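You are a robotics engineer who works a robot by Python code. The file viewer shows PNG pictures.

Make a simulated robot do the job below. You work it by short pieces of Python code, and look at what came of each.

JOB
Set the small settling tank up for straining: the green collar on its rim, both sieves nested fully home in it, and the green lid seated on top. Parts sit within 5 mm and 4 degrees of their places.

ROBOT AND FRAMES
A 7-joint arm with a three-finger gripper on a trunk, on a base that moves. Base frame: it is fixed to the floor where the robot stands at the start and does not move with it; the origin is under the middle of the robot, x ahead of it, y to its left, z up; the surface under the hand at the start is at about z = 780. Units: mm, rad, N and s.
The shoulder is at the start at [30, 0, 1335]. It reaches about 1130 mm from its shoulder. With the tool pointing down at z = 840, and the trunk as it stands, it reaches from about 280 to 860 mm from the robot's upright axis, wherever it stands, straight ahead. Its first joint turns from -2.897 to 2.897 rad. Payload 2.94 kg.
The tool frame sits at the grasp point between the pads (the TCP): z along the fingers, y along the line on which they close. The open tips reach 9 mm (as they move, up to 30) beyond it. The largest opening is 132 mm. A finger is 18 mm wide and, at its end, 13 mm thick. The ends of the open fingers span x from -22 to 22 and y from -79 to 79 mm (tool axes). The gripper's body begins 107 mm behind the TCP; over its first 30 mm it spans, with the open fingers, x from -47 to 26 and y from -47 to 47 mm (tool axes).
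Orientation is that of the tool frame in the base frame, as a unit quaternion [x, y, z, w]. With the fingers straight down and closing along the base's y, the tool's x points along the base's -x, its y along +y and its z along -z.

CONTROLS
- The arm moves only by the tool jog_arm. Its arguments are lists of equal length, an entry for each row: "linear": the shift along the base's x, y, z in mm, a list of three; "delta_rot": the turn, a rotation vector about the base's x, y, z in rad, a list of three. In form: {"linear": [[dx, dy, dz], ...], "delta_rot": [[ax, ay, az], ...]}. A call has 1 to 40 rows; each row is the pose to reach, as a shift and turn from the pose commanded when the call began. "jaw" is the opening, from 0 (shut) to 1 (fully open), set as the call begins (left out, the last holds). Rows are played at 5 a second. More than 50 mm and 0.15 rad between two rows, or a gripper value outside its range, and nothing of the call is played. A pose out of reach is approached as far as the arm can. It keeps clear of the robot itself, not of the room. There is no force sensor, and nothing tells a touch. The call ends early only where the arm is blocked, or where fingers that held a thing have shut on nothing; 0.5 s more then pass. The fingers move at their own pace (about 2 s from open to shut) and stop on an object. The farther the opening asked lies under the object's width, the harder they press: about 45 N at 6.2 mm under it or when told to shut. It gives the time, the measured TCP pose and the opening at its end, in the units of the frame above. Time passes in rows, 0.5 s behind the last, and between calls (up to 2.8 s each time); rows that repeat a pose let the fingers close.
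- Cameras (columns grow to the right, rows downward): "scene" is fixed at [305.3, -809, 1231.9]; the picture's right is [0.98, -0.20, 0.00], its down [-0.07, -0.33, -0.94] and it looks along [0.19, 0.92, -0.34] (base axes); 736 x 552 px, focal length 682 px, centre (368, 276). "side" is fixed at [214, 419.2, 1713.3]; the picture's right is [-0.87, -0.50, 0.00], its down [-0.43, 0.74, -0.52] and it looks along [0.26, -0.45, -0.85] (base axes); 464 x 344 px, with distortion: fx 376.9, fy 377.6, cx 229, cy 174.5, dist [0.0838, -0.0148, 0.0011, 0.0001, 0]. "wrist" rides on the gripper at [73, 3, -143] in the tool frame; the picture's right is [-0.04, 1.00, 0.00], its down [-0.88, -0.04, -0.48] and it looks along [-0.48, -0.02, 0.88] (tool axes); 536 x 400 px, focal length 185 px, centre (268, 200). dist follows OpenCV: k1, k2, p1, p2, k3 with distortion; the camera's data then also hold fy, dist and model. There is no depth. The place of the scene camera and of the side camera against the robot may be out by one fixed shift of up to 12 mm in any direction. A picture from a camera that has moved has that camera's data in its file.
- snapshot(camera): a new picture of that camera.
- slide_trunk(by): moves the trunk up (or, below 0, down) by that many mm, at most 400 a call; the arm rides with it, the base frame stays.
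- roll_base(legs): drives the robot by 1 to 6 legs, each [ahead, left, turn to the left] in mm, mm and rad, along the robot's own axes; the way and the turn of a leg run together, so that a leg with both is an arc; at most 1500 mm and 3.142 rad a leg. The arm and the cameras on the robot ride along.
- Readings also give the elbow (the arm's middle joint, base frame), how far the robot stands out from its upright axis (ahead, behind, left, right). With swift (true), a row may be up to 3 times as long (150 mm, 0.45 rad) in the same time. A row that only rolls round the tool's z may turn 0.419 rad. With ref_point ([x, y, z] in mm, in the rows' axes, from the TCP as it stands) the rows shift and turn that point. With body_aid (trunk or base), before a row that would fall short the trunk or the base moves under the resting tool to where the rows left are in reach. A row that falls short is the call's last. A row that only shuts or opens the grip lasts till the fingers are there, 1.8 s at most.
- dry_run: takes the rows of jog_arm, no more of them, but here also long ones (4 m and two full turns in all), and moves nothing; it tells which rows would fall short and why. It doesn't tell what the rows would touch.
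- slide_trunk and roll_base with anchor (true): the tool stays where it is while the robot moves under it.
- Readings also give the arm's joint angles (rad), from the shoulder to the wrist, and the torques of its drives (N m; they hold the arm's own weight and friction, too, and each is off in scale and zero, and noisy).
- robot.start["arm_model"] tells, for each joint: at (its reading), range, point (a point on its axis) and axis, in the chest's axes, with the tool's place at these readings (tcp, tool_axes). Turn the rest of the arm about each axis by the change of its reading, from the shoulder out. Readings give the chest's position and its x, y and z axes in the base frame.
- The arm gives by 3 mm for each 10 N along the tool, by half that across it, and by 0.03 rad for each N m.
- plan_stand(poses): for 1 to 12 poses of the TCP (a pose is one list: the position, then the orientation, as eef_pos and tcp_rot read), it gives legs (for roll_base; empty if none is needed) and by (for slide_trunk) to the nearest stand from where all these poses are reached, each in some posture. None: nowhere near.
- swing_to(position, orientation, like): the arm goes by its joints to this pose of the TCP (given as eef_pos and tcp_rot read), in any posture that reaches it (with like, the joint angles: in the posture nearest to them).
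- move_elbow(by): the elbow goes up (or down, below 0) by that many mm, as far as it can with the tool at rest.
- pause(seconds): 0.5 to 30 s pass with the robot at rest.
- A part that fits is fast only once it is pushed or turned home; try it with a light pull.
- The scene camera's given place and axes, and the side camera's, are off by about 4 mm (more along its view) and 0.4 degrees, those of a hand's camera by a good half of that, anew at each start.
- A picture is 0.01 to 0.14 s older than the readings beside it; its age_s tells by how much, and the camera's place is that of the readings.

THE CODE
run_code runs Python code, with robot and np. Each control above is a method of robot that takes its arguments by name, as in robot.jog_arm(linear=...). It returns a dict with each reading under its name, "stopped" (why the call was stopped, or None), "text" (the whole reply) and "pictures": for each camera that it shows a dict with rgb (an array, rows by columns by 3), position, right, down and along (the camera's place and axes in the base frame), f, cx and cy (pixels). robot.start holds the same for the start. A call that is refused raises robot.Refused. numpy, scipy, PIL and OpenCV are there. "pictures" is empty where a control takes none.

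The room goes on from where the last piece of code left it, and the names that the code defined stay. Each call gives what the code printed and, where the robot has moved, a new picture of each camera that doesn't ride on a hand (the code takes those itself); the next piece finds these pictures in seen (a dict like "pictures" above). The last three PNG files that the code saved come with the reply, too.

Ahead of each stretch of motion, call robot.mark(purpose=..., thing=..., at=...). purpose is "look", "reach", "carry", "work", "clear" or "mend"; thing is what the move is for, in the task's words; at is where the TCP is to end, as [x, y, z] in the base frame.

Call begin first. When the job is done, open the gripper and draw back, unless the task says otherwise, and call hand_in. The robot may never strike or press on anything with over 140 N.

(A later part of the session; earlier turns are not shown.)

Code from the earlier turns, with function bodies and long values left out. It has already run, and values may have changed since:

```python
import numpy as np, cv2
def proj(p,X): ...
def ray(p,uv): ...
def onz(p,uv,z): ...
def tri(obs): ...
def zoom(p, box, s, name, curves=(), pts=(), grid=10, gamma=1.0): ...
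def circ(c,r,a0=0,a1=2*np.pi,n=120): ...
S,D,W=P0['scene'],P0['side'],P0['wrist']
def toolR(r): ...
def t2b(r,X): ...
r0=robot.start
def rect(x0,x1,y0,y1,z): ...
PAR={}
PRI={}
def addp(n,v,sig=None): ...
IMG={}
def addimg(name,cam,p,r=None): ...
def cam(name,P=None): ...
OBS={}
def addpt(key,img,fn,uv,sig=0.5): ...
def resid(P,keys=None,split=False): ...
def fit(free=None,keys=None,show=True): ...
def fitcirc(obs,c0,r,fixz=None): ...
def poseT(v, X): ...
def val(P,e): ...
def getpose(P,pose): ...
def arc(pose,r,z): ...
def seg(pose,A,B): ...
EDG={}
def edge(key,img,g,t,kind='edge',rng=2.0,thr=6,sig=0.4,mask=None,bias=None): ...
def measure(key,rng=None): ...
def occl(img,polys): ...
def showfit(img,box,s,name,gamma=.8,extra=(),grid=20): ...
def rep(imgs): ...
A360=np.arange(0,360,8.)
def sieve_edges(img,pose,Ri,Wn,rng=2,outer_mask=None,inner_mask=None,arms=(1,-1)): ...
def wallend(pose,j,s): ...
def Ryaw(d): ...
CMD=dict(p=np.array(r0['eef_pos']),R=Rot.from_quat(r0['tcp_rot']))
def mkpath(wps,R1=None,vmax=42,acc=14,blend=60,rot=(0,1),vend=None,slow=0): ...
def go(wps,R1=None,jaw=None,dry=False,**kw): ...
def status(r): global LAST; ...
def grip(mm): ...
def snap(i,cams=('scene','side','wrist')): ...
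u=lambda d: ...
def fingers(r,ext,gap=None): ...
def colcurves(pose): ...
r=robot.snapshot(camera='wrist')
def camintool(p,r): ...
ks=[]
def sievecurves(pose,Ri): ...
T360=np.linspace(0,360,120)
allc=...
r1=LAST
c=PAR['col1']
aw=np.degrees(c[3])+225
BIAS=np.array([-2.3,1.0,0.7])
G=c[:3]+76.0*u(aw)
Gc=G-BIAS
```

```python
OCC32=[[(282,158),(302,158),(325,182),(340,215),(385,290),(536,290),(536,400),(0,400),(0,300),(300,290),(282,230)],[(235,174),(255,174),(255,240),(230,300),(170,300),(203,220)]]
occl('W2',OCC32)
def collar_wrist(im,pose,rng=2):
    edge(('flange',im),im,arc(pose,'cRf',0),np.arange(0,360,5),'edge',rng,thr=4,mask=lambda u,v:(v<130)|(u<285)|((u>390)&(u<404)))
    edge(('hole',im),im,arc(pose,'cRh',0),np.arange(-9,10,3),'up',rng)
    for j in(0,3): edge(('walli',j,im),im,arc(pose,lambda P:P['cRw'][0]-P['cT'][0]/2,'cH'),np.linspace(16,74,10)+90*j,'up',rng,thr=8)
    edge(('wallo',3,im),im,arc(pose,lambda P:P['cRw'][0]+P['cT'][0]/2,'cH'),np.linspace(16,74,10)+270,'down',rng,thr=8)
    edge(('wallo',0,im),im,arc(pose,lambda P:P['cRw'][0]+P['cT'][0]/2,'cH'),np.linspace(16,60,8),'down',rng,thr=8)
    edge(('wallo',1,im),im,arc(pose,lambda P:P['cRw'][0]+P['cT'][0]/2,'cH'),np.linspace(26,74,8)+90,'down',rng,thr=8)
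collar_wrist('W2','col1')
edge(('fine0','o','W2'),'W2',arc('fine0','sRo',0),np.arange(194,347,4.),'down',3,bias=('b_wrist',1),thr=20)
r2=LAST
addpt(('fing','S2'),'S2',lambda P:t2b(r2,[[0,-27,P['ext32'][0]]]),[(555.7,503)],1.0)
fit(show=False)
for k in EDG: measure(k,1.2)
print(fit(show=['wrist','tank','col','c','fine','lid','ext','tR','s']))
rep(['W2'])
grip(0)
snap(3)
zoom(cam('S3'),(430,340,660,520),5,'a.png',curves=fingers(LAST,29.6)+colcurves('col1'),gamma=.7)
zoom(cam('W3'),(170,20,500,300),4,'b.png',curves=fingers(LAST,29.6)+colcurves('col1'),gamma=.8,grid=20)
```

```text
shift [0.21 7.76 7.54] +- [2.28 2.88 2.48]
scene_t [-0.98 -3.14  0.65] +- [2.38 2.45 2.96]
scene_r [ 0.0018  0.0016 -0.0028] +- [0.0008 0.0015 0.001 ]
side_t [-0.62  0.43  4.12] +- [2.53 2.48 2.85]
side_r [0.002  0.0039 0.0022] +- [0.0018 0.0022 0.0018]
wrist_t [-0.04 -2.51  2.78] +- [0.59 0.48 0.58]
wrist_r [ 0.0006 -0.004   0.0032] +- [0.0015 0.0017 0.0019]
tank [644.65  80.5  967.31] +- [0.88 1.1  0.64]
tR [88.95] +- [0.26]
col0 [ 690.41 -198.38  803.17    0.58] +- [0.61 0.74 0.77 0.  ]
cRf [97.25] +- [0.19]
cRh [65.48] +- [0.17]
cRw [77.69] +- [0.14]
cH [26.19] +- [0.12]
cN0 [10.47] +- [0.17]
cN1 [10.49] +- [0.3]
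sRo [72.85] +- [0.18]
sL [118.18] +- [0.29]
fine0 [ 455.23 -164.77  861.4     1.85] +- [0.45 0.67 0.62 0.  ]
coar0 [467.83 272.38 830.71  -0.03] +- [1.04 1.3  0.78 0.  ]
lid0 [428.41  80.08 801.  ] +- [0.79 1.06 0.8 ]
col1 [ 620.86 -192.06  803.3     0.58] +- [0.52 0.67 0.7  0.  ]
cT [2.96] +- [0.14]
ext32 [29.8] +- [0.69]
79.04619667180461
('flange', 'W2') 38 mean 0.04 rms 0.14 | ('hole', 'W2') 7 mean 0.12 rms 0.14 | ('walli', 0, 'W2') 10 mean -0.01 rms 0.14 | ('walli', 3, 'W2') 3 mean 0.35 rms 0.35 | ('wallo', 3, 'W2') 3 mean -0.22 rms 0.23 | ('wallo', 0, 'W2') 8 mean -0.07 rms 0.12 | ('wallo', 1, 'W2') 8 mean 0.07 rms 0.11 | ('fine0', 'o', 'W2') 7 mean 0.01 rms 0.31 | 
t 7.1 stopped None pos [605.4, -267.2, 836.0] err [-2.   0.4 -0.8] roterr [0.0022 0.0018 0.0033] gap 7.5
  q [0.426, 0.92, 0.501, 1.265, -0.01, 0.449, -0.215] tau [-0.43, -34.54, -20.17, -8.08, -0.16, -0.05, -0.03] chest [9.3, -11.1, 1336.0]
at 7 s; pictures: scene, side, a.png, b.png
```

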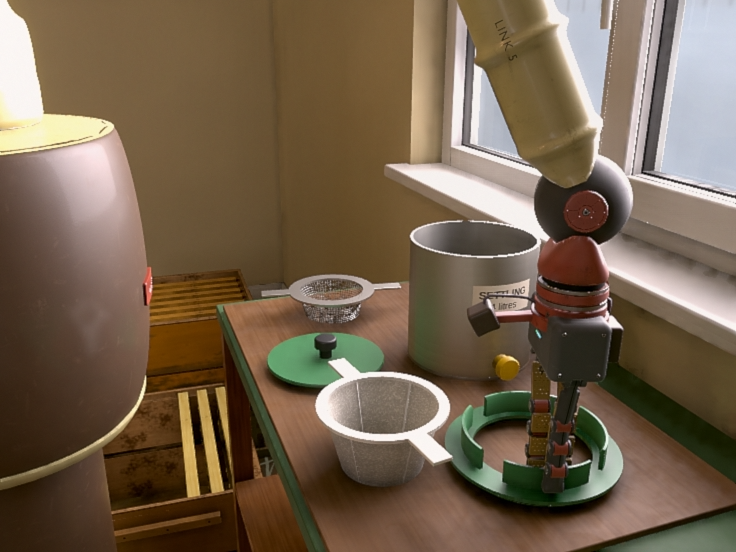

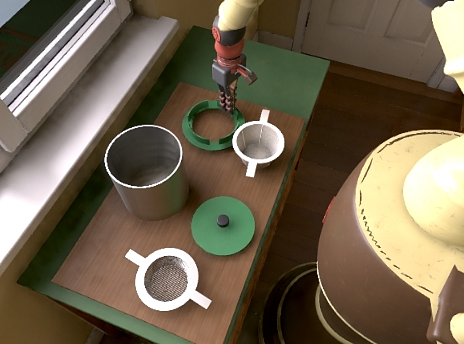

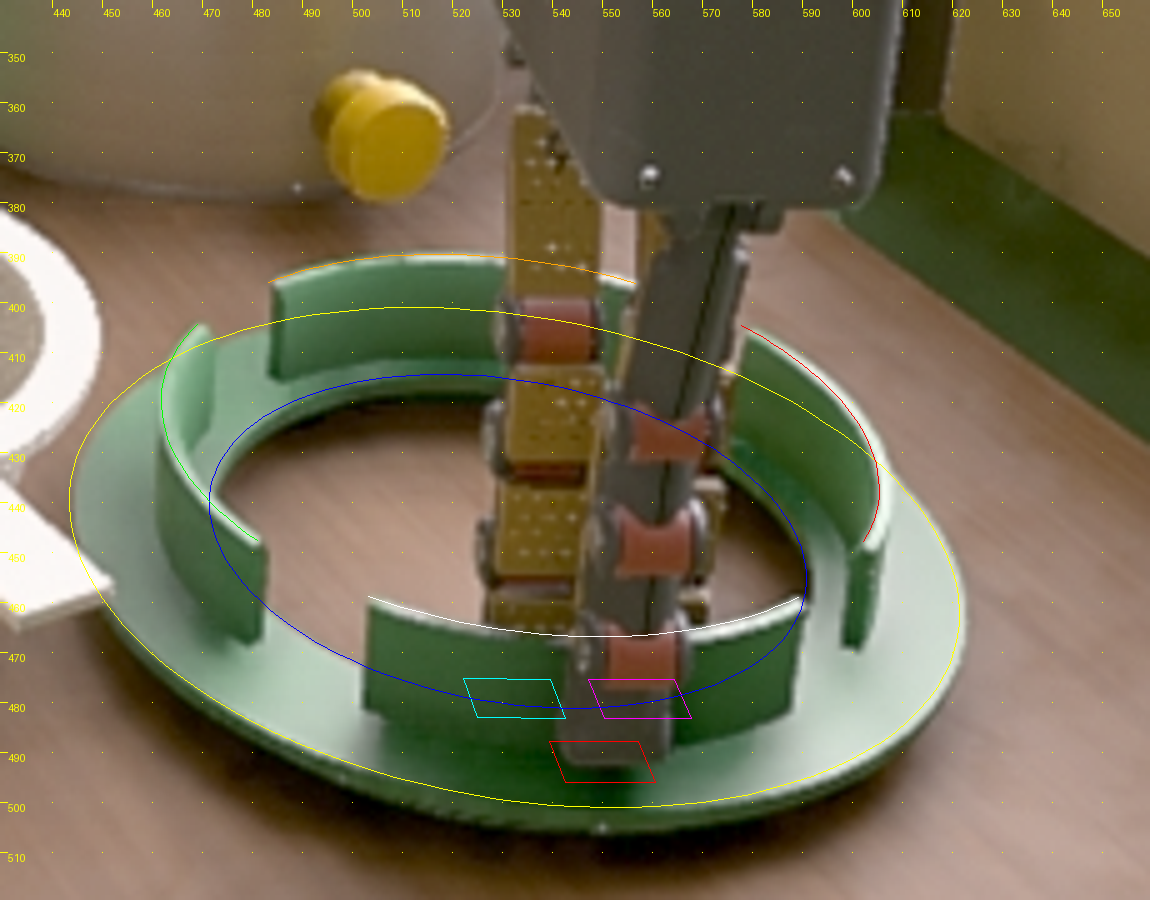

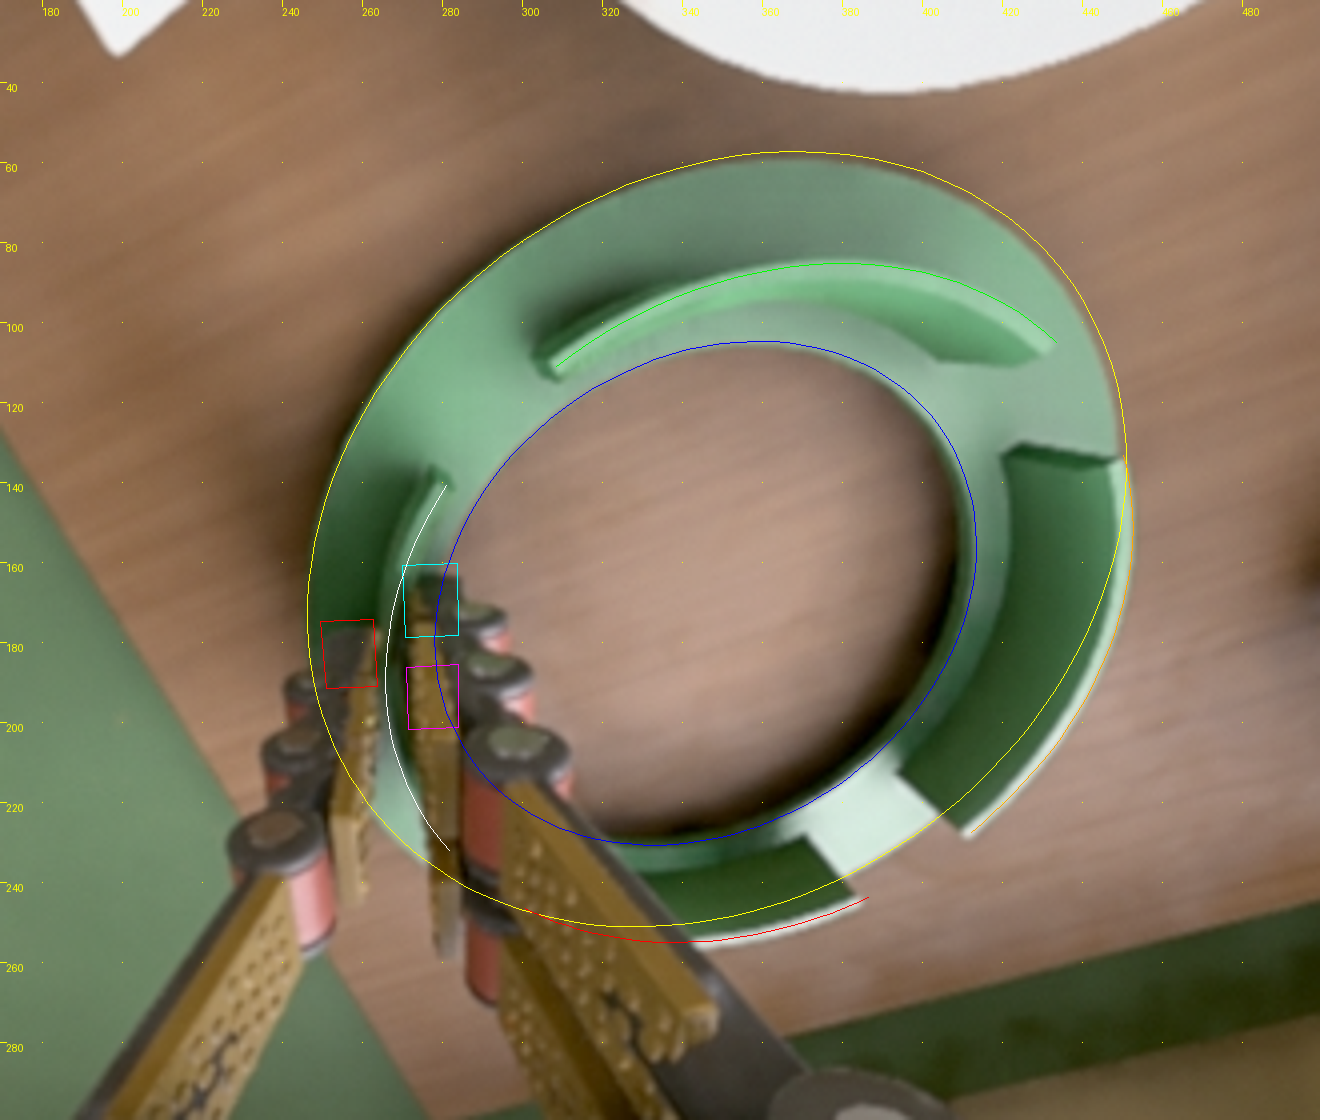

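```python
BIAS=np.array([-2.0,0.6,0.0])
tk=PAR['tank'];Gp=tk+76.0*u(aw);Gp[2]=1004
robot.mark(purpose='carry',thing='green collar',at=Gp.round(1).tolist())
Gc=Gp-BIAS;p=CMD['p']
go([p+[14,-2,45],[p[0]+17,p[1]+8,1072],[Gc[0],Gc[1]-15,1072],[Gc[0],Gc[1],1042]],blend=[20,75,40],vmax=40,acc=12,vend=10)
snap(4)
print(camintool(IMG['W4']['p'],LAST))
v=PAR['col1'].copy();v[:3]+=np.array(LAST['eef_pos'])-[605.4,-267.2,836.0]
addp('col4',np.r_[v,0,0])
tc=[arc('tank','tR',0)(PAR,T360)]
zoom(cam('S4'),(385,140,565,290),7,'a.png',curves=tc+colcurves('col4'),gamma=.6)
zoom(cam('W4'),(170,20,500,300),4,'b.png',curves=tc+colcurves('col4'),gamma=.8,grid=20)
zoom(cam('D4'),(85,95,205,205),9,'c.png',curves=tc+colcurves('col4'),gamma=.8)
```

```text
t 10.8 stopped None pos [629.0, 5.2, 1041.5] err [-2.1 -0.3 -0.5] roterr [0.0004 0.004  0.0033] gap 7.5
  q [-0.024, 0.49, 0.485, 1.538, -0.012, 0.625, 0.237] tau [-0.47, -30.53, -21.43, -10.58, 0.03, -0.01, -0.01] chest [9.5, -9.4, 1335.6]
(array([  71.74791498,    4.02317647, -144.61729062]), array([[-0.04446179,  0.9990115 , -0.00008043],
       [-0.87838487, -0.03909912, -0.47638319],
       [-0.47595962, -0.02114531,  0.87922169]]))
at 11 s; pictures: scene, side, a.png, b.png, c.png
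```

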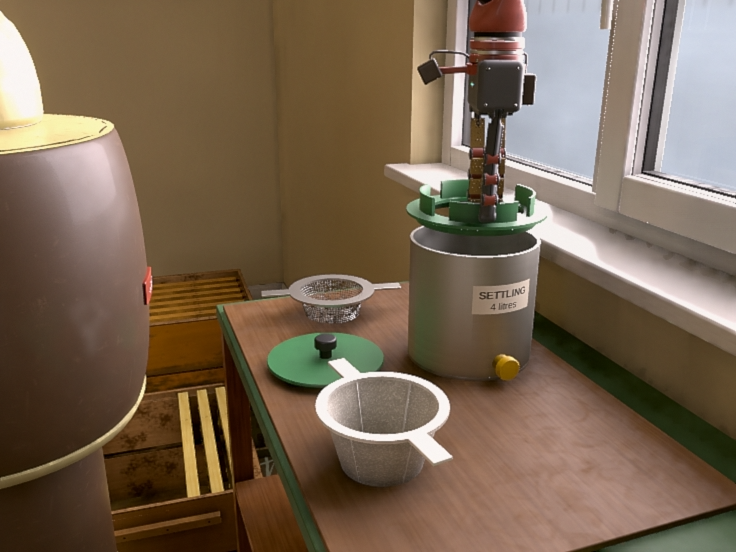

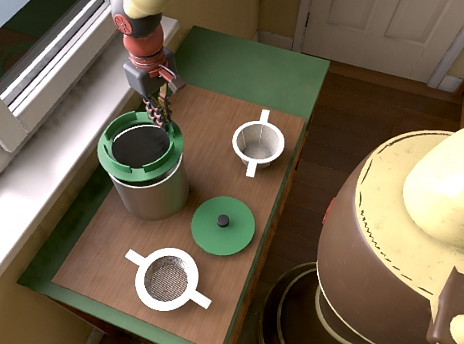

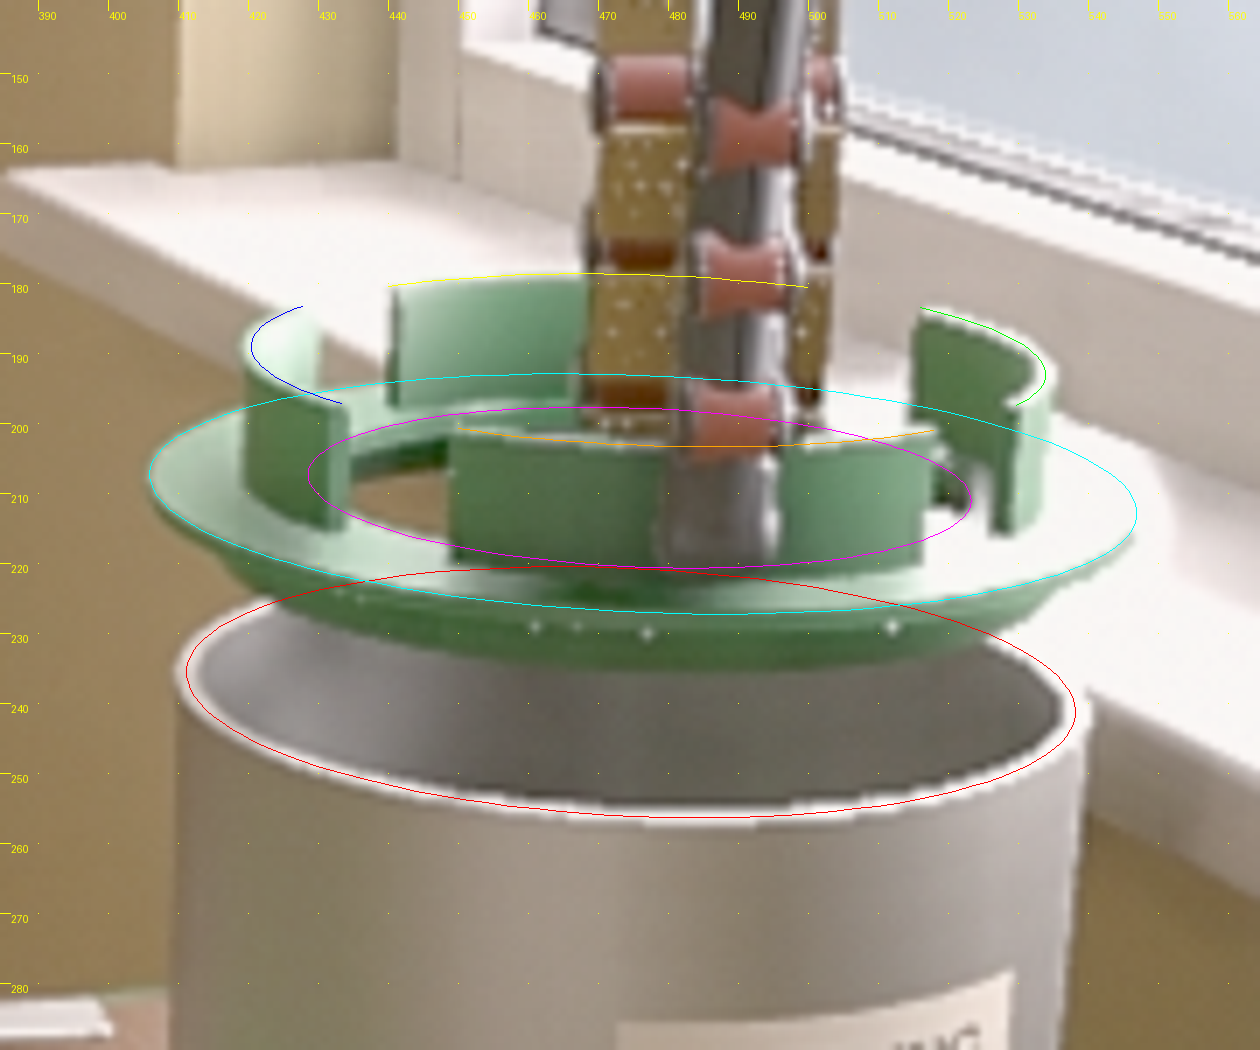

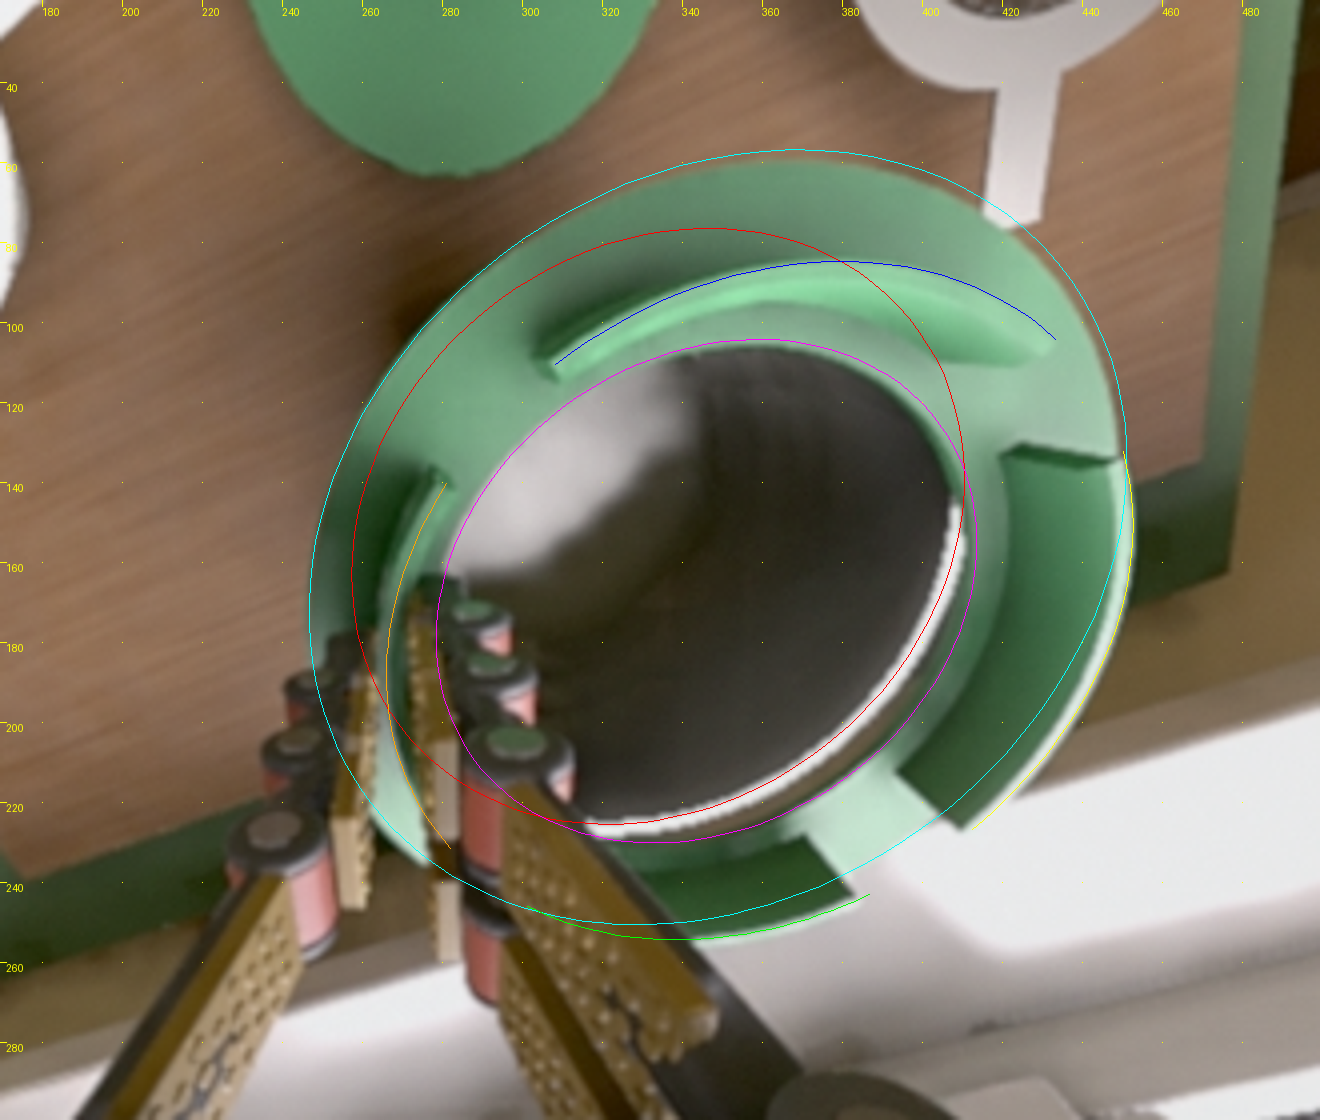

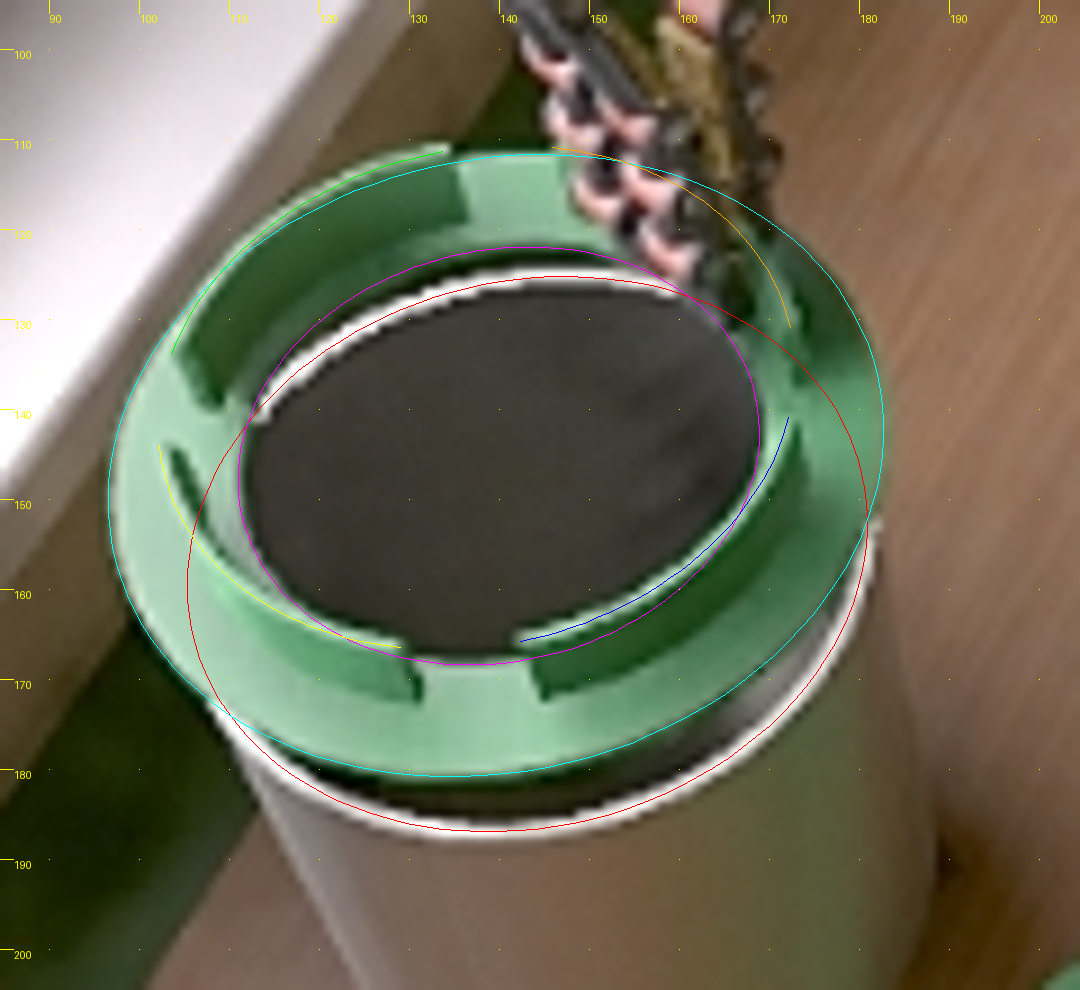

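```python
OCC0=[[(268,158),(288,158),(305,182),(316,215),(370,290),(536,290),(536,400),(0,400),(0,300),(170,300),(222,220),(248,172)]]
occl('W4',OCC0)
occl('S4',[[(465,0),(507,0),(507,204),(498,222),(476,222),(465,204)]])
occl('D4',[[(138,95),(175,95),(175,133),(160,133),(145,118)]])
for n in list(PRI):
    if n[0]=='W' and n.endswith('_t'): PRI[n]=(np.zeros(3),np.array(0.6))
collar_wrist('W4','col4',2.5)
edge(('tank','W4'),'W4',arc('tank','tR',0),np.arange(0,360,5),'ridge',2,thr=15,mask=lambda u,v:(u>325)&(v>165))
edge(('lid','W4'),'W4',arc('lid0','lR',0),A360,'edge',2.5)
sieve_edges('W4','coar0','kRi','kW',2.5,arms=(1,));OBS.pop(('coar0','e',1,'W4'),None);EDG.pop(('coar0','e',1,'W4'))
sieve_edges('W4','fine0','fRi','fW',2.5,arms=())
edge(('flange','S4'),'S4',arc('col4','cRf',0),A360,'down',1.5,mask=lambda u,v:((v>216)|(u<417))&((u<457)|(u>490)))
edge(('flange','D4'),'D4',arc('col4','cRf',0),A360,'edge',1.5,mask=lambda u,v:((v>132)&~((abs(u-110)<5)&(v>165))&~((u>172)&(v>149)))|((u>136)&(u<145)))
for j in(0,1,3): edge(('wall',j,'D4'),'D4',arc('col4','cRw','cH'),np.linspace(16,74,8)+90*j,'ridge',1.5,thr=8,sig=.7)
for (j,s),uv in {(0,-1):(516,184.3),(1,-1):(440.7,181),(2,-1):(433,197.6),(2,1):(449,201),(3,-1):(517.5,201),(3,1):(528.7,197.7)}.items():
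    addpt(('we4',j,s),'S4',wallend('col4',j,s),uv,0.6)
fit(show=False)
for k in EDG: measure(k,1.2)
print(fit(show=['wrist','W4','tank','col','coar','fine','lid','tR']))
print(PAR['col4'][:3]-PAR['tank'],np.degrees(PAR['col4'][3:]))
rep(['W4','S4','D4'])
for dz in(-14,-16,-18,-20):
    X=onz(cam('S4'),[(480,235.5),(450,232.8),(430,227.5),(515,233),(528,229)],PAR['col4'][2]+dz)
    print(dz,np.linalg.norm(X[:,:2]-PAR['col4'][:2],axis=1).round(1))
print('tankbot',fitcirc([('S0',[(420,367.5),(440,375.5),(480,379.5),(525,365)]),('D0',[(152,220.3),(180,207.5),(135,216)])],[640,70,780],90))
for dz in(-3,-4,-5):
    X=onz(cam('S0'),[(612,500.3),(560,490)],PAR['col0'][2]+dz)
    print(dz,np.linalg.norm(X[:,:2]-PAR['col0'][:2],axis=1).round(1))
showfit('W4',(100,0,500,300),3,'b.png')
```

```text
wrist_t [-0.05 -2.64  2.6 ] +- [0.64 0.49 0.58]
wrist_r [ 0.0007 -0.0046  0.0049] +- [0.0013 0.0013 0.0016]
tank [645.18  80.2  967.59] +- [0.75 0.92 0.61]
tR [89.06] +- [0.22]
col0 [ 690.74 -198.39  803.02    0.58] +- [0.59 0.69 0.73 0.  ]
fine0 [ 455.46 -164.45  861.28    1.85] +- [0.44 0.62 0.59 0.  ]
coar0 [468.37 272.52 831.06  -0.03] +- [0.92 1.1  0.75 0.  ]
lid0 [429.07  80.57 800.99] +- [0.71 0.88 0.74]
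col1 [ 621.1  -192.06  803.22    0.58] +- [0.51 0.64 0.68 0.  ]
W4_t [-0.27 -0.56 -0.56] +- [0.49 0.46 0.41]
W4_r [0.0007 0.0001 0.0008] +- [0.0011 0.0011 0.0011]
col4 [ 644.61   79.18 1009.      0.57   -0.      0.  ] +- [0.7  0.85 0.57 0.01 0.   0.  ]
112.08445892315326
[-0.56190809 -1.02079302 41.40568857] [32.4297783  -0.28584675  0.06358063]
('flange', 'W4') 32 mean -0.01 rms 0.29 | ('hole', 'W4') 7 mean 0.07 rms 0.08 | ('walli', 0, 'W4') 10 mean 0.07 rms 0.18 | ('walli', 3, 'W4') 5 mean 0.17 rms 0.19 | ('wallo', 3, 'W4') 4 mean -0.25 rms 0.26 | ('wallo', 0, 'W4') 7 mean -0.17 rms 0.19 | ('wallo', 1, 'W4') 8 mean 0.04 rms 0.27 | ('tank', 'W4') 18 mean -0.02 rms 0.19 | ('lid', 'W4') 21 mean -0.09 rms 0.35 | ('coar0', 'o', 0, 'W4') 7 mean 0.14 rms 0.15 | ('coar0', 'o', 1, 'W4') 11 mean 0.10 rms 0.14 | ('coar0', 'i', 'W4') 14 mean -0.07 rms 0.14 | ('coar0', 'a', 1, 'W4') 5 mean 0.03 rms 0.07 | ('coar0', 'b', 1, 'W4') 6 mean 0.17 rms 0.20 | ('fine0', 'o', 0, 'W4') 12 mean -0.08 rms 0.16 | ('fine0', 'o', 1, 'W4') 23 mean -0.21 rms 0.37 | ('fine0', 'i', 'W4') 27 mean -0.10 rms 0.18 | ('flange', 'S4') 21 mean 0.09 rms 0.19 | ('flange', 'D4') 23 mean -0.09 rms 0.26 | ('wall', 0, 'D4') 8 mean -0.10 rms 0.30 | ('wall', 1, 'D4') 8 mean 0.11 rms 0.26 | ('wall', 3, 'D4') 8 mean -0.16 rms 0.20 | ('we4', 0, -1) 2 mean 0.06 rms 0.47 | ('we4', 1, -1) 2 mean -0.23 rms 0.23 | ('we4', 2, -1) 2 mean -0.39 rms 0.42 | ('we4', 2, 1) 2 mean -0.07 rms 0.38 | ('we4', 3, -1) 2 mean -0.11 rms 0.11 | ('we4', 3, 1) 2 mean 0.33 rms 0.56 | 
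-14 [86.  85.5 82.8 84.6 83. ]
-16 [79.1 79.1 78.3 79.5 79.9]
-18 [72.2 72.8 74.2 74.6 77.4]
-20 [65.3 66.7 70.6 70.2 75.6]
tankbot (array([645. ,  81. , 786.3,  89.2]), np.float64(0.7))
-3 [100.3 100.6]
-4 [99.  99.2]
-5 [97.7 97.9]
at 11 s; pictures: b.png
```

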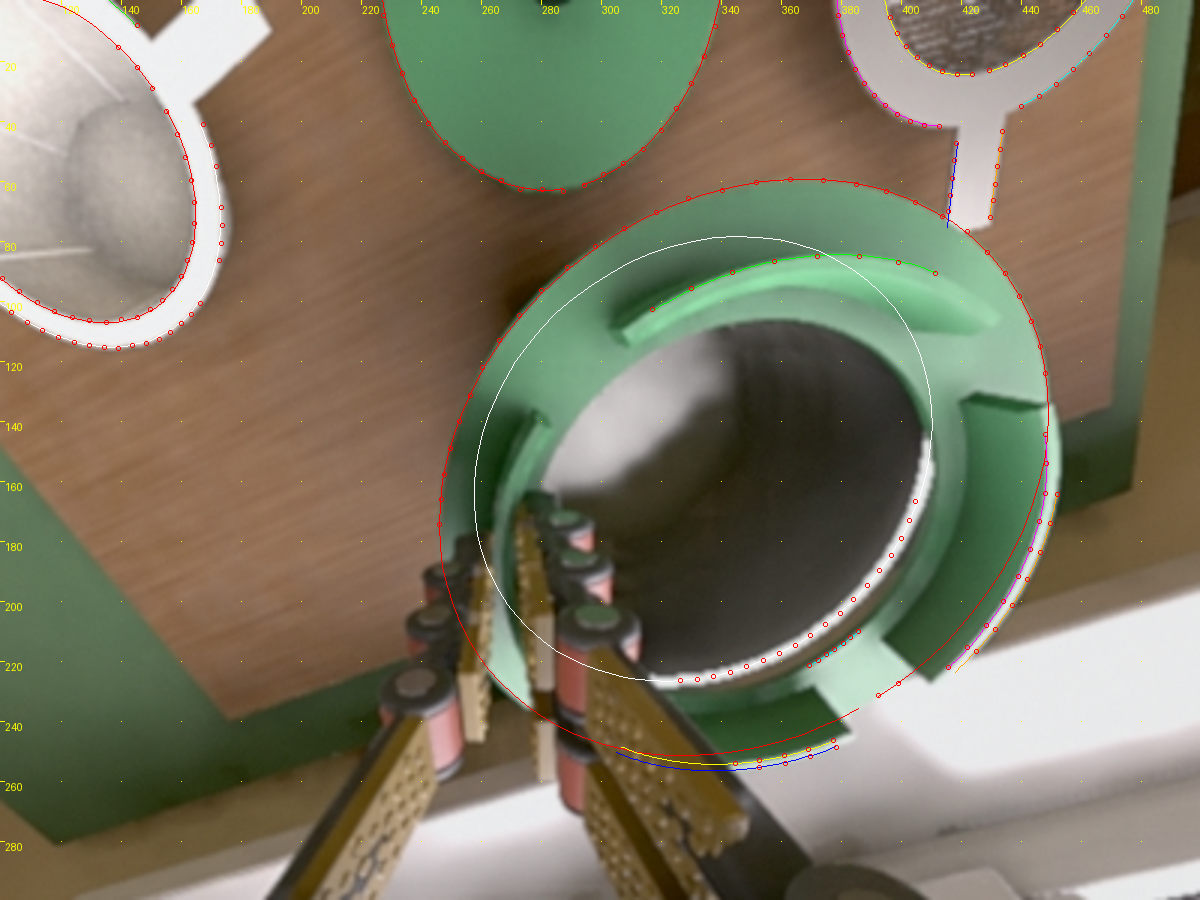

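```python
p=CMD['p'];r4=LAST
go([p+[.6,.9,-14],p+[.6,.9,-38]],vmax=12,acc=12,vend=4,blend=5)
snap(5)
v=PAR['col4'].copy();v[:3]=PAR['tank']+[0,0,4.5];v[4:]=0
addp('col5',v)
def collar_fixed(i,pose,held=False):
    s,d='S%d'%i,'D%d'%i
    edge(('flange',s),s,arc(pose,'cRf',0),A360,'down',1.5,mask=lambda u,v:((v>243)|(u<417)))
    edge(('flange',d),d,arc(pose,'cRf',0),A360,'edge',1.5,mask=lambda u,v:(v>142))
    for j in(0,1,3): edge(('wall',j,d),d,arc(pose,'cRw','cH'),np.linspace(16,74,8)+90*j,'ridge',1.5,thr=8,sig=.7)
occl('W5',OCC0);collar_wrist('W5','col5',2.5);collar_fixed(5,'col5')
edge(('lid','W5'),'W5',arc('lid0','lR',0),A360,'edge',2.5)
sieve_edges('W5','fine0','fRi','fW',2.5,arms=());sieve_edges('W5','coar0','kRi','kW',2.5,arms=())
def local(i,free,n=2):
    ims=['S%d'%i,'D%d'%i,'W%d'%i]
    for it in range(n):
        fit(free+['W%d_t'%i,'W%d_r'%i],[k for k in OBS if OBS[k]['img'] in ims],show=it==n-1)
        for k in EDG:
            if EDG[k]['img'] in ims: measure(k,1.2)
    rep(ims)
local(5,['col5'])
print(PAR['col5'][:3]-PAR['tank'],np.degrees(PAR['col5'][3:]))
zoom(cam('S5'),(385,170,565,390),5,'a.png',gamma=.7,curves=[circ([645,81,786.3],89.2)])
```

```text
t 12.3 stopped None pos [629.9, 7.3, 1005.3] err [-1.8  0.9  1.3] roterr [0.0004 0.004  0.0033] gap 7.5
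  q [-0.026, 0.548, 0.508, 1.508, -0.012, 0.574, 0.239] tau [0.08, -31.59, -21.27, -9.48, -0.22, 0.04, 0.06] chest [9.7, -9.3, 1335.5]
col5 [645.87  80.62 971.72 -62.27  -0.     0.  ] +- [  0.17   0.2    0.19 178.25   0.     0.  ]
W5_t [ 0.1  -0.06 -0.19] +- [0.27 0.21 0.2 ]
W5_r [0.0009 0.0009 0.0027] +- [0.0008 0.0005 0.0005]
('flange', 'W5') 32 mean -0.06 rms 0.30 | ('hole', 'W5') 7 mean 0.11 rms 0.12 | ('walli', 0, 'W5') 10 mean 0.09 rms 0.19 | ('walli', 3, 'W5') 4 mean 0.14 rms 0.15 | ('wallo', 3, 'W5') 4 mean -0.11 rms 0.13 | ('wallo', 0, 'W5') 8 mean -0.28 rms 0.29 | ('wallo', 1, 'W5') 8 mean 0.01 rms 0.24 | ('flange', 'S5') 21 mean -0.00 rms 0.22 | ('flange', 'D5') 27 mean -0.03 rms 0.18 | ('wall', 0, 'D5') 8 mean -0.30 rms 0.41 | ('wall', 1, 'D5') 8 mean 0.03 rms 0.24 | ('wall', 3, 'D5') 8 mean -0.05 rms 0.16 | ('lid', 'W5') 18 mean -0.10 rms 0.37 | ('fine0', 'o', 0, 'W5') 9 mean -0.11 rms 0.14 | ('fine0', 'o', 1, 'W5') 17 mean -0.11 rms 0.37 | ('fine0', 'i', 'W5') 27 mean -0.04 rms 0.23 | ('coar0', 'o', 0, 'W5') 5 mean 0.24 rms 0.25 | ('coar0', 'o', 1, 'W5') 9 mean 0.03 rms 0.12 | ('coar0', 'i', 'W5') 8 mean -0.07 rms 0.16 | 
[0.69049716 0.42052156 4.12778516] [-3567.53443308    -0.11030212     0.03796635]
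at 12 s; pictures: scene, side, a.png
```

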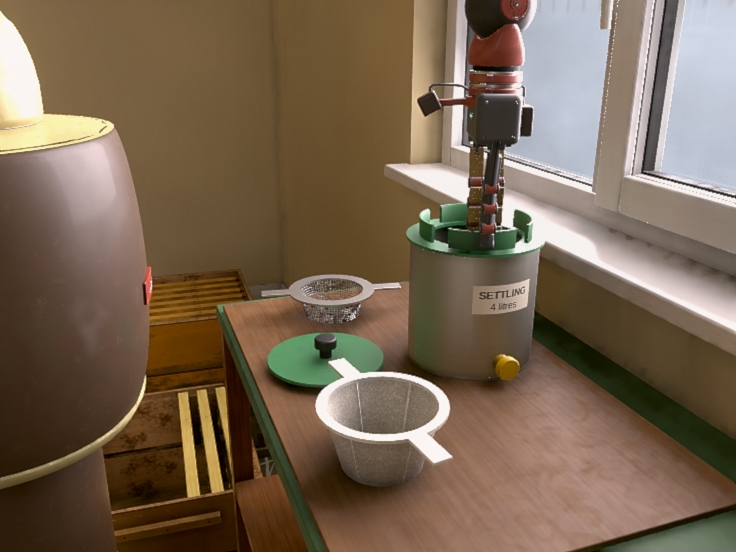

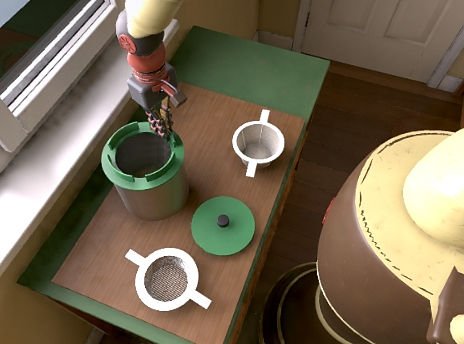

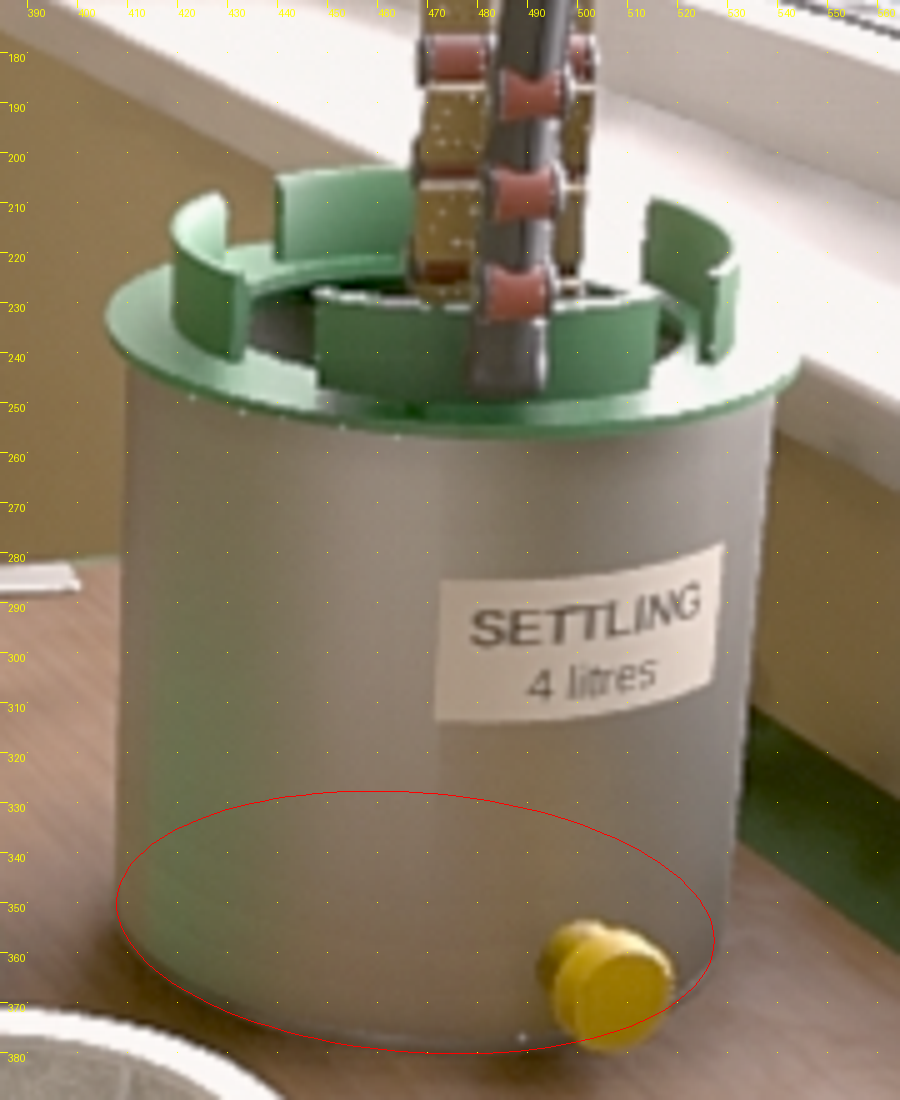

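```python
PAR['col5'][3]=PAR['col4'][3];PRI['col5']=(PAR['col5'].copy(),np.array([50,50,50,.01,1,1]))
p=CMD['p']
robot.mark(purpose='clear',thing='green collar',at=(p+BIAS+[0,0,45]).round(1).tolist())
grip(40)
f=PAR['fine0'];af=np.degrees(f[3])-180;print(af)
G=f[:3]+106*u(af);G[2]=881.7
robot.mark(purpose='reach',thing='fine sieve',at=G.round(1).tolist())
Gc=G-BIAS
go([p+[0,0,68],[Gc[0],Gc[1],990],[Gc[0],Gc[1],908]],Ryaw(af),blend=[35,60],vmax=40,acc=13,vend=10,rot=(.1,.92))
snap(6)
print(G,camintool(IMG['W6']['p'],LAST))
sc=sievecurves('fine0','fRi')
zoom(cam('S6'),(300,340,500,500),6,'a.png',curves=fingers(LAST,29.9)+sc,gamma=.8)
zoom(cam('W6'),(70,0,470,300),3,'b.png',curves=fingers(LAST,29.9)+sc,gamma=1,grid=20)
zoom(cam('D6'),(90,110,200,200),10,'c.png',gamma=.8)
```

```text
t 13.2 stopped None pos [629.6, 7.4, 1005.0] err [-2.1  1.   1. ] roterr [-0.0004 -0.004   0.0033] gap 39.8
  q [-0.028, 0.545, 0.511, 1.513, -0.014, 0.562, 0.241] tau [0.54, -30.49, -21.06, -8.87, -0.03, -0.02, -0.01] chest [9.5, -9.3, 1335.6]
-73.90648724678098
t 16.7 stopped None pos [485.1, -265.8, 909.2] err [-1.7  1.1  1.2] roterr [-0.0016  0.0012  0.0001] gap 39.8
  q [0.518, 0.569, 0.658, 1.592, -0.017, 0.312, 0.789] tau [0.52, -27.81, -18.66, -6.64, -0.09, -0.03, -0.01] chest [10.2, -11.0, 1335.6]
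[ 484.84776138 -266.29602621  881.7       ] (array([  72.72834155,    3.95165541, -142.79405714]), array([[-0.04477777,  0.99896233, -0.00014313],
       [-0.87959092, -0.03954135, -0.47418005],
       [-0.47371069, -0.02113551,  0.88040518]]))
at 17 s; pictures: scene, side, a.png, b.png, c.png
```

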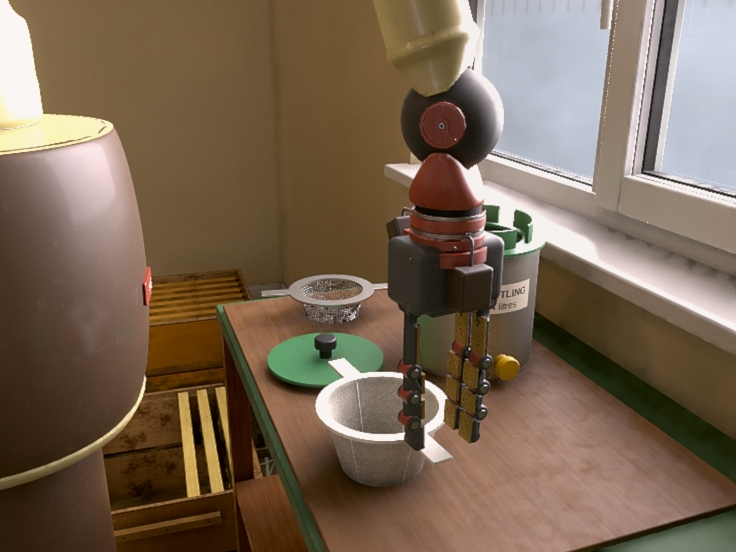

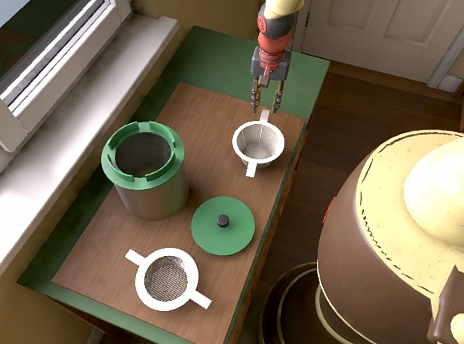

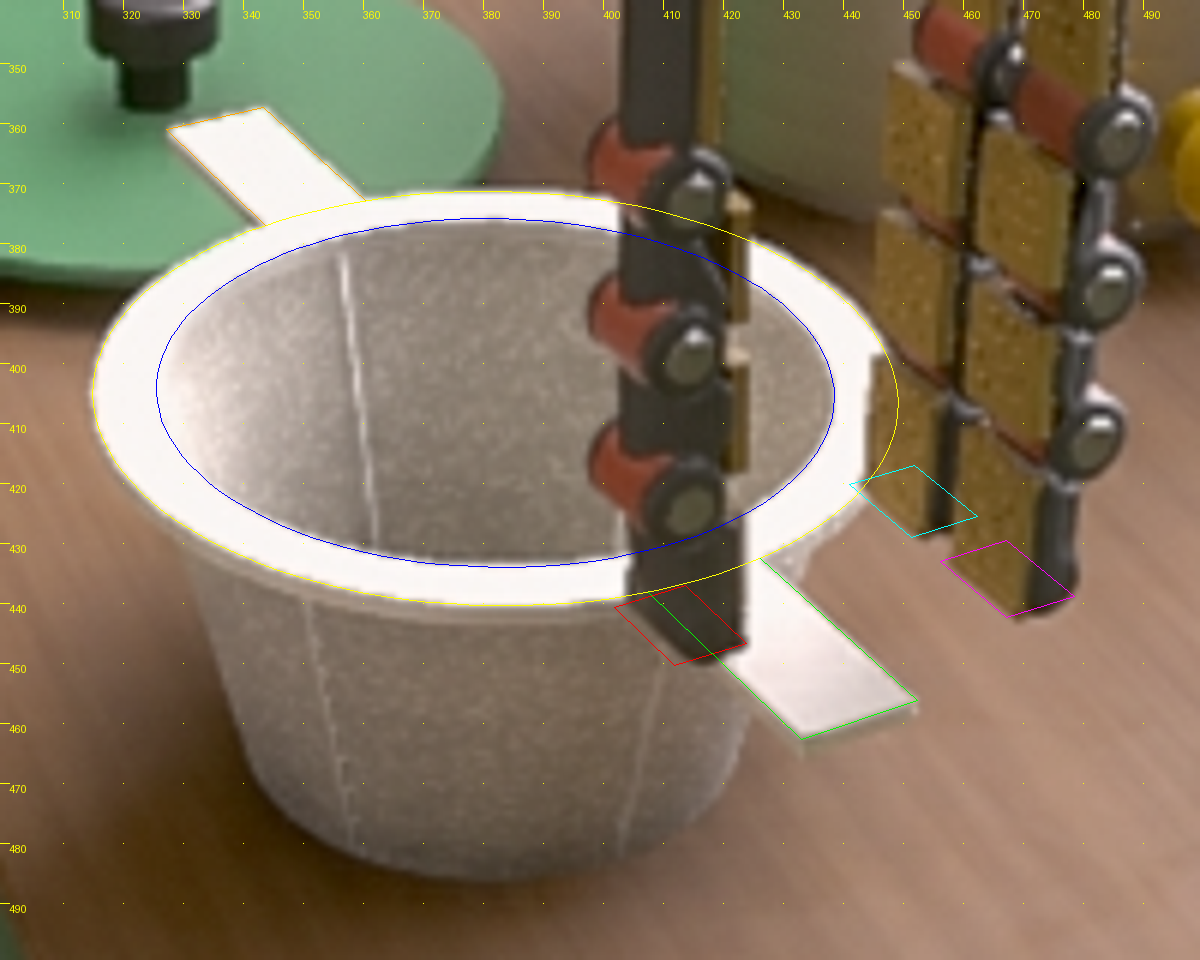

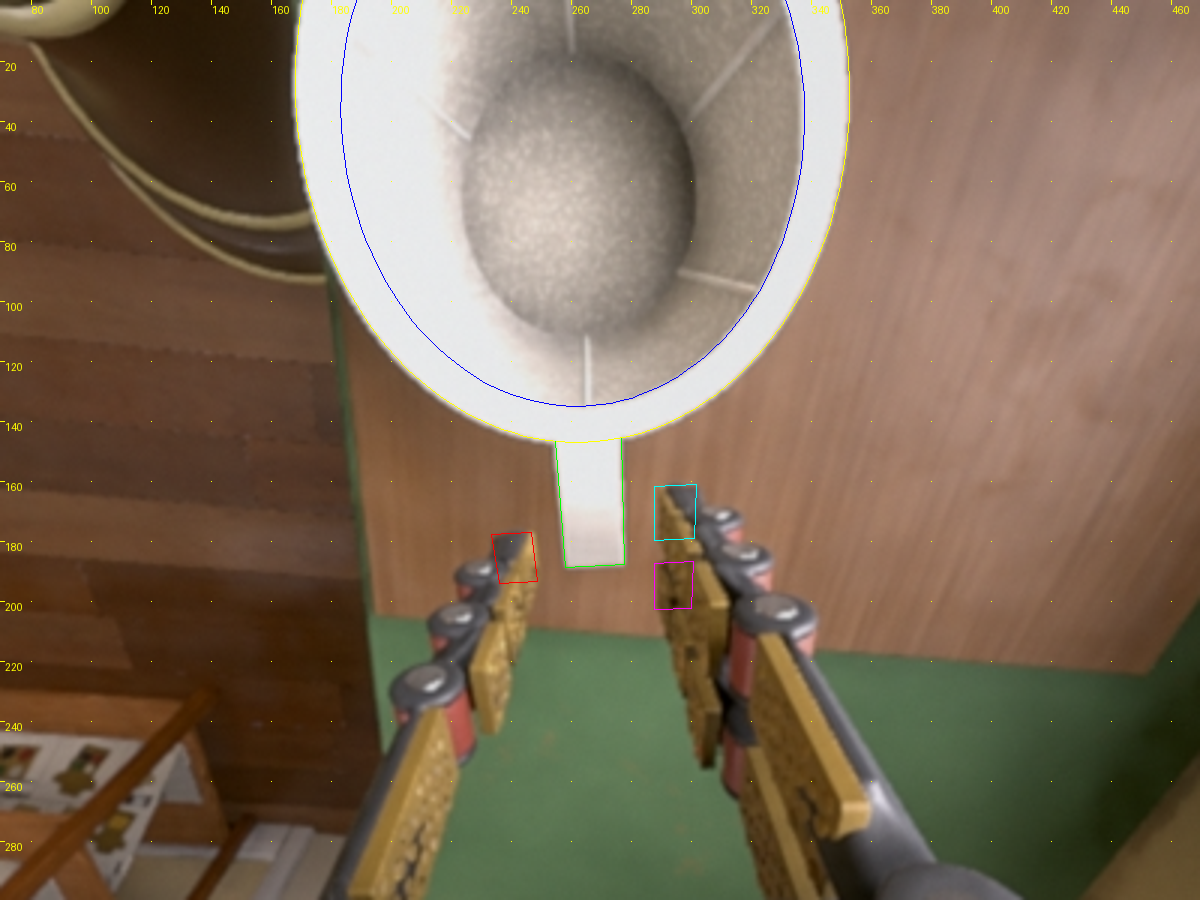

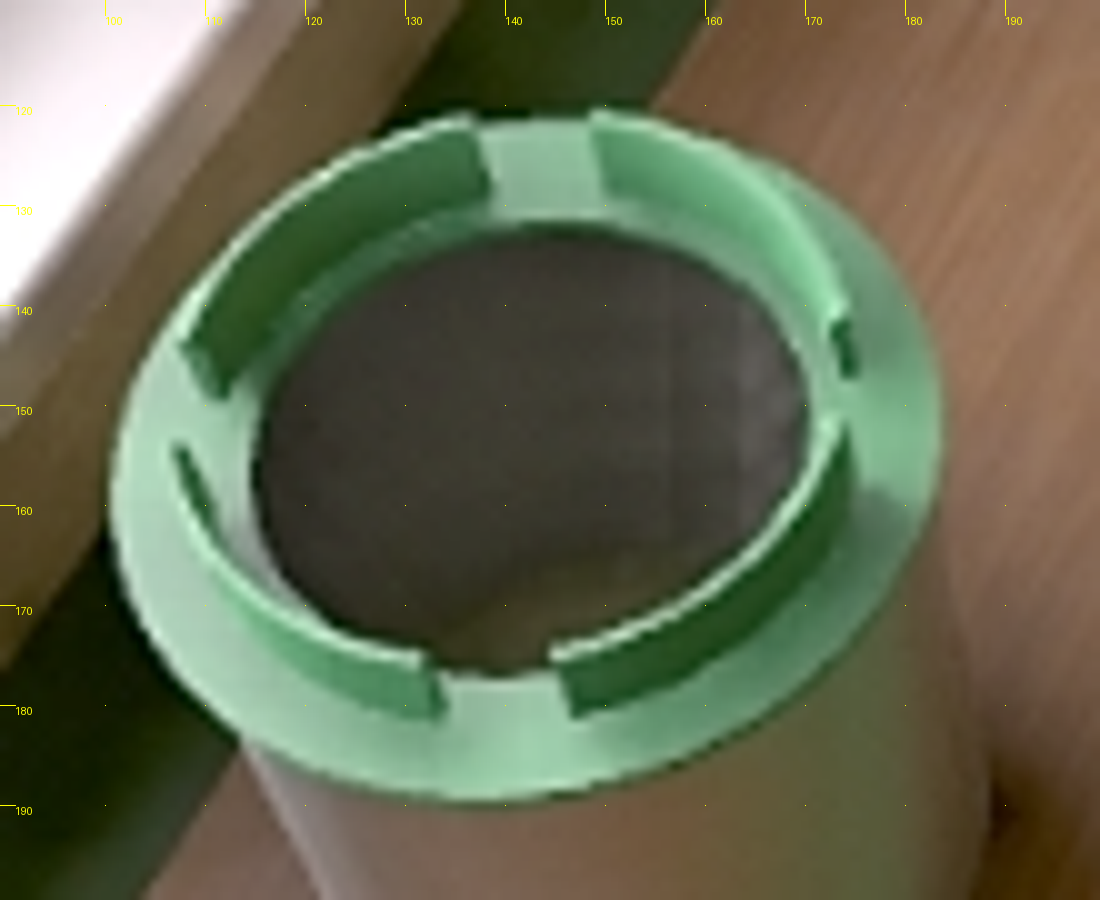

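```python
OCC40=[[(284,158),(306,158),(330,182),(345,215),(390,290),(536,290),(536,400),(0,400),(0,300),(300,290),(284,230)],[(230,174),(250,174),(250,240),(230,300),(165,300),(198,220)]]
occl('W6',OCC40);sieve_edges('W6','fine0','fRi','fW',2,arms=(-1,),inner_mask=lambda u,v:u>290)
r6=LAST
addpt(('fing','S6'),'S6',lambda P:t2b(r6,[[-9,-20,29.9],[-22,20,29.9],[4,20,29.9]]),[(423.3,447.5),(468,442.7),(452.3,429.3)],1.0)
fit(show=['wrist','fine0','tank','col5','sL','fW'])
f=PAR['fine0'];af=np.degrees(f[3])-180
G=f[:3]+105.5*u(af);G[2]=f[2]-3-4.5+28.4;print(G,af)
BIAS=np.array([-1.8,1.0,0.3])
go([G-BIAS],Ryaw(af),vmax=12,acc=12,vend=6)
snap(7)
zoom(cam('S7'),(380,400,490,490),10,'a.png',curves=fingers(LAST,29.9)+sc,gamma=.8)
```

```text
wrist_t [-0.07 -2.81  2.21] +- [0.46 0.41 0.46]
wrist_r [ 0.0004 -0.0045  0.0059] +- [0.0012 0.0011 0.0013]
tank [644.94  79.9  967.91] +- [0.56 0.67 0.51]
sL [117.88] +- [0.23]
fW [10.78] +- [0.11]
fine0 [ 455.37 -164.55  861.55    1.85] +- [0.31 0.4  0.44 0.  ]
col5 [645.66  80.5  972.04   0.57  -0.     0.  ] +- [0.5  0.59 0.5  0.01 0.   0.  ]
[ 484.64996605 -265.90169779  882.45105287] -73.88869687506865
t 17.8 stopped None pos [484.9, -265.4, 881.7] err [-1.5  1.5 -0.5] roterr [-0.0016  0.0012 -0.0002] gap 39.8
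  q [0.52, 0.62, 0.672, 1.56, -0.019, 0.281, 0.789] tau [0.32, -29.37, -17.93, -5.83, -0.05, -0.15, -0.07] chest [10.3, -11.1, 1335.6]
at 18 s; pictures: scene, side, a.png
```

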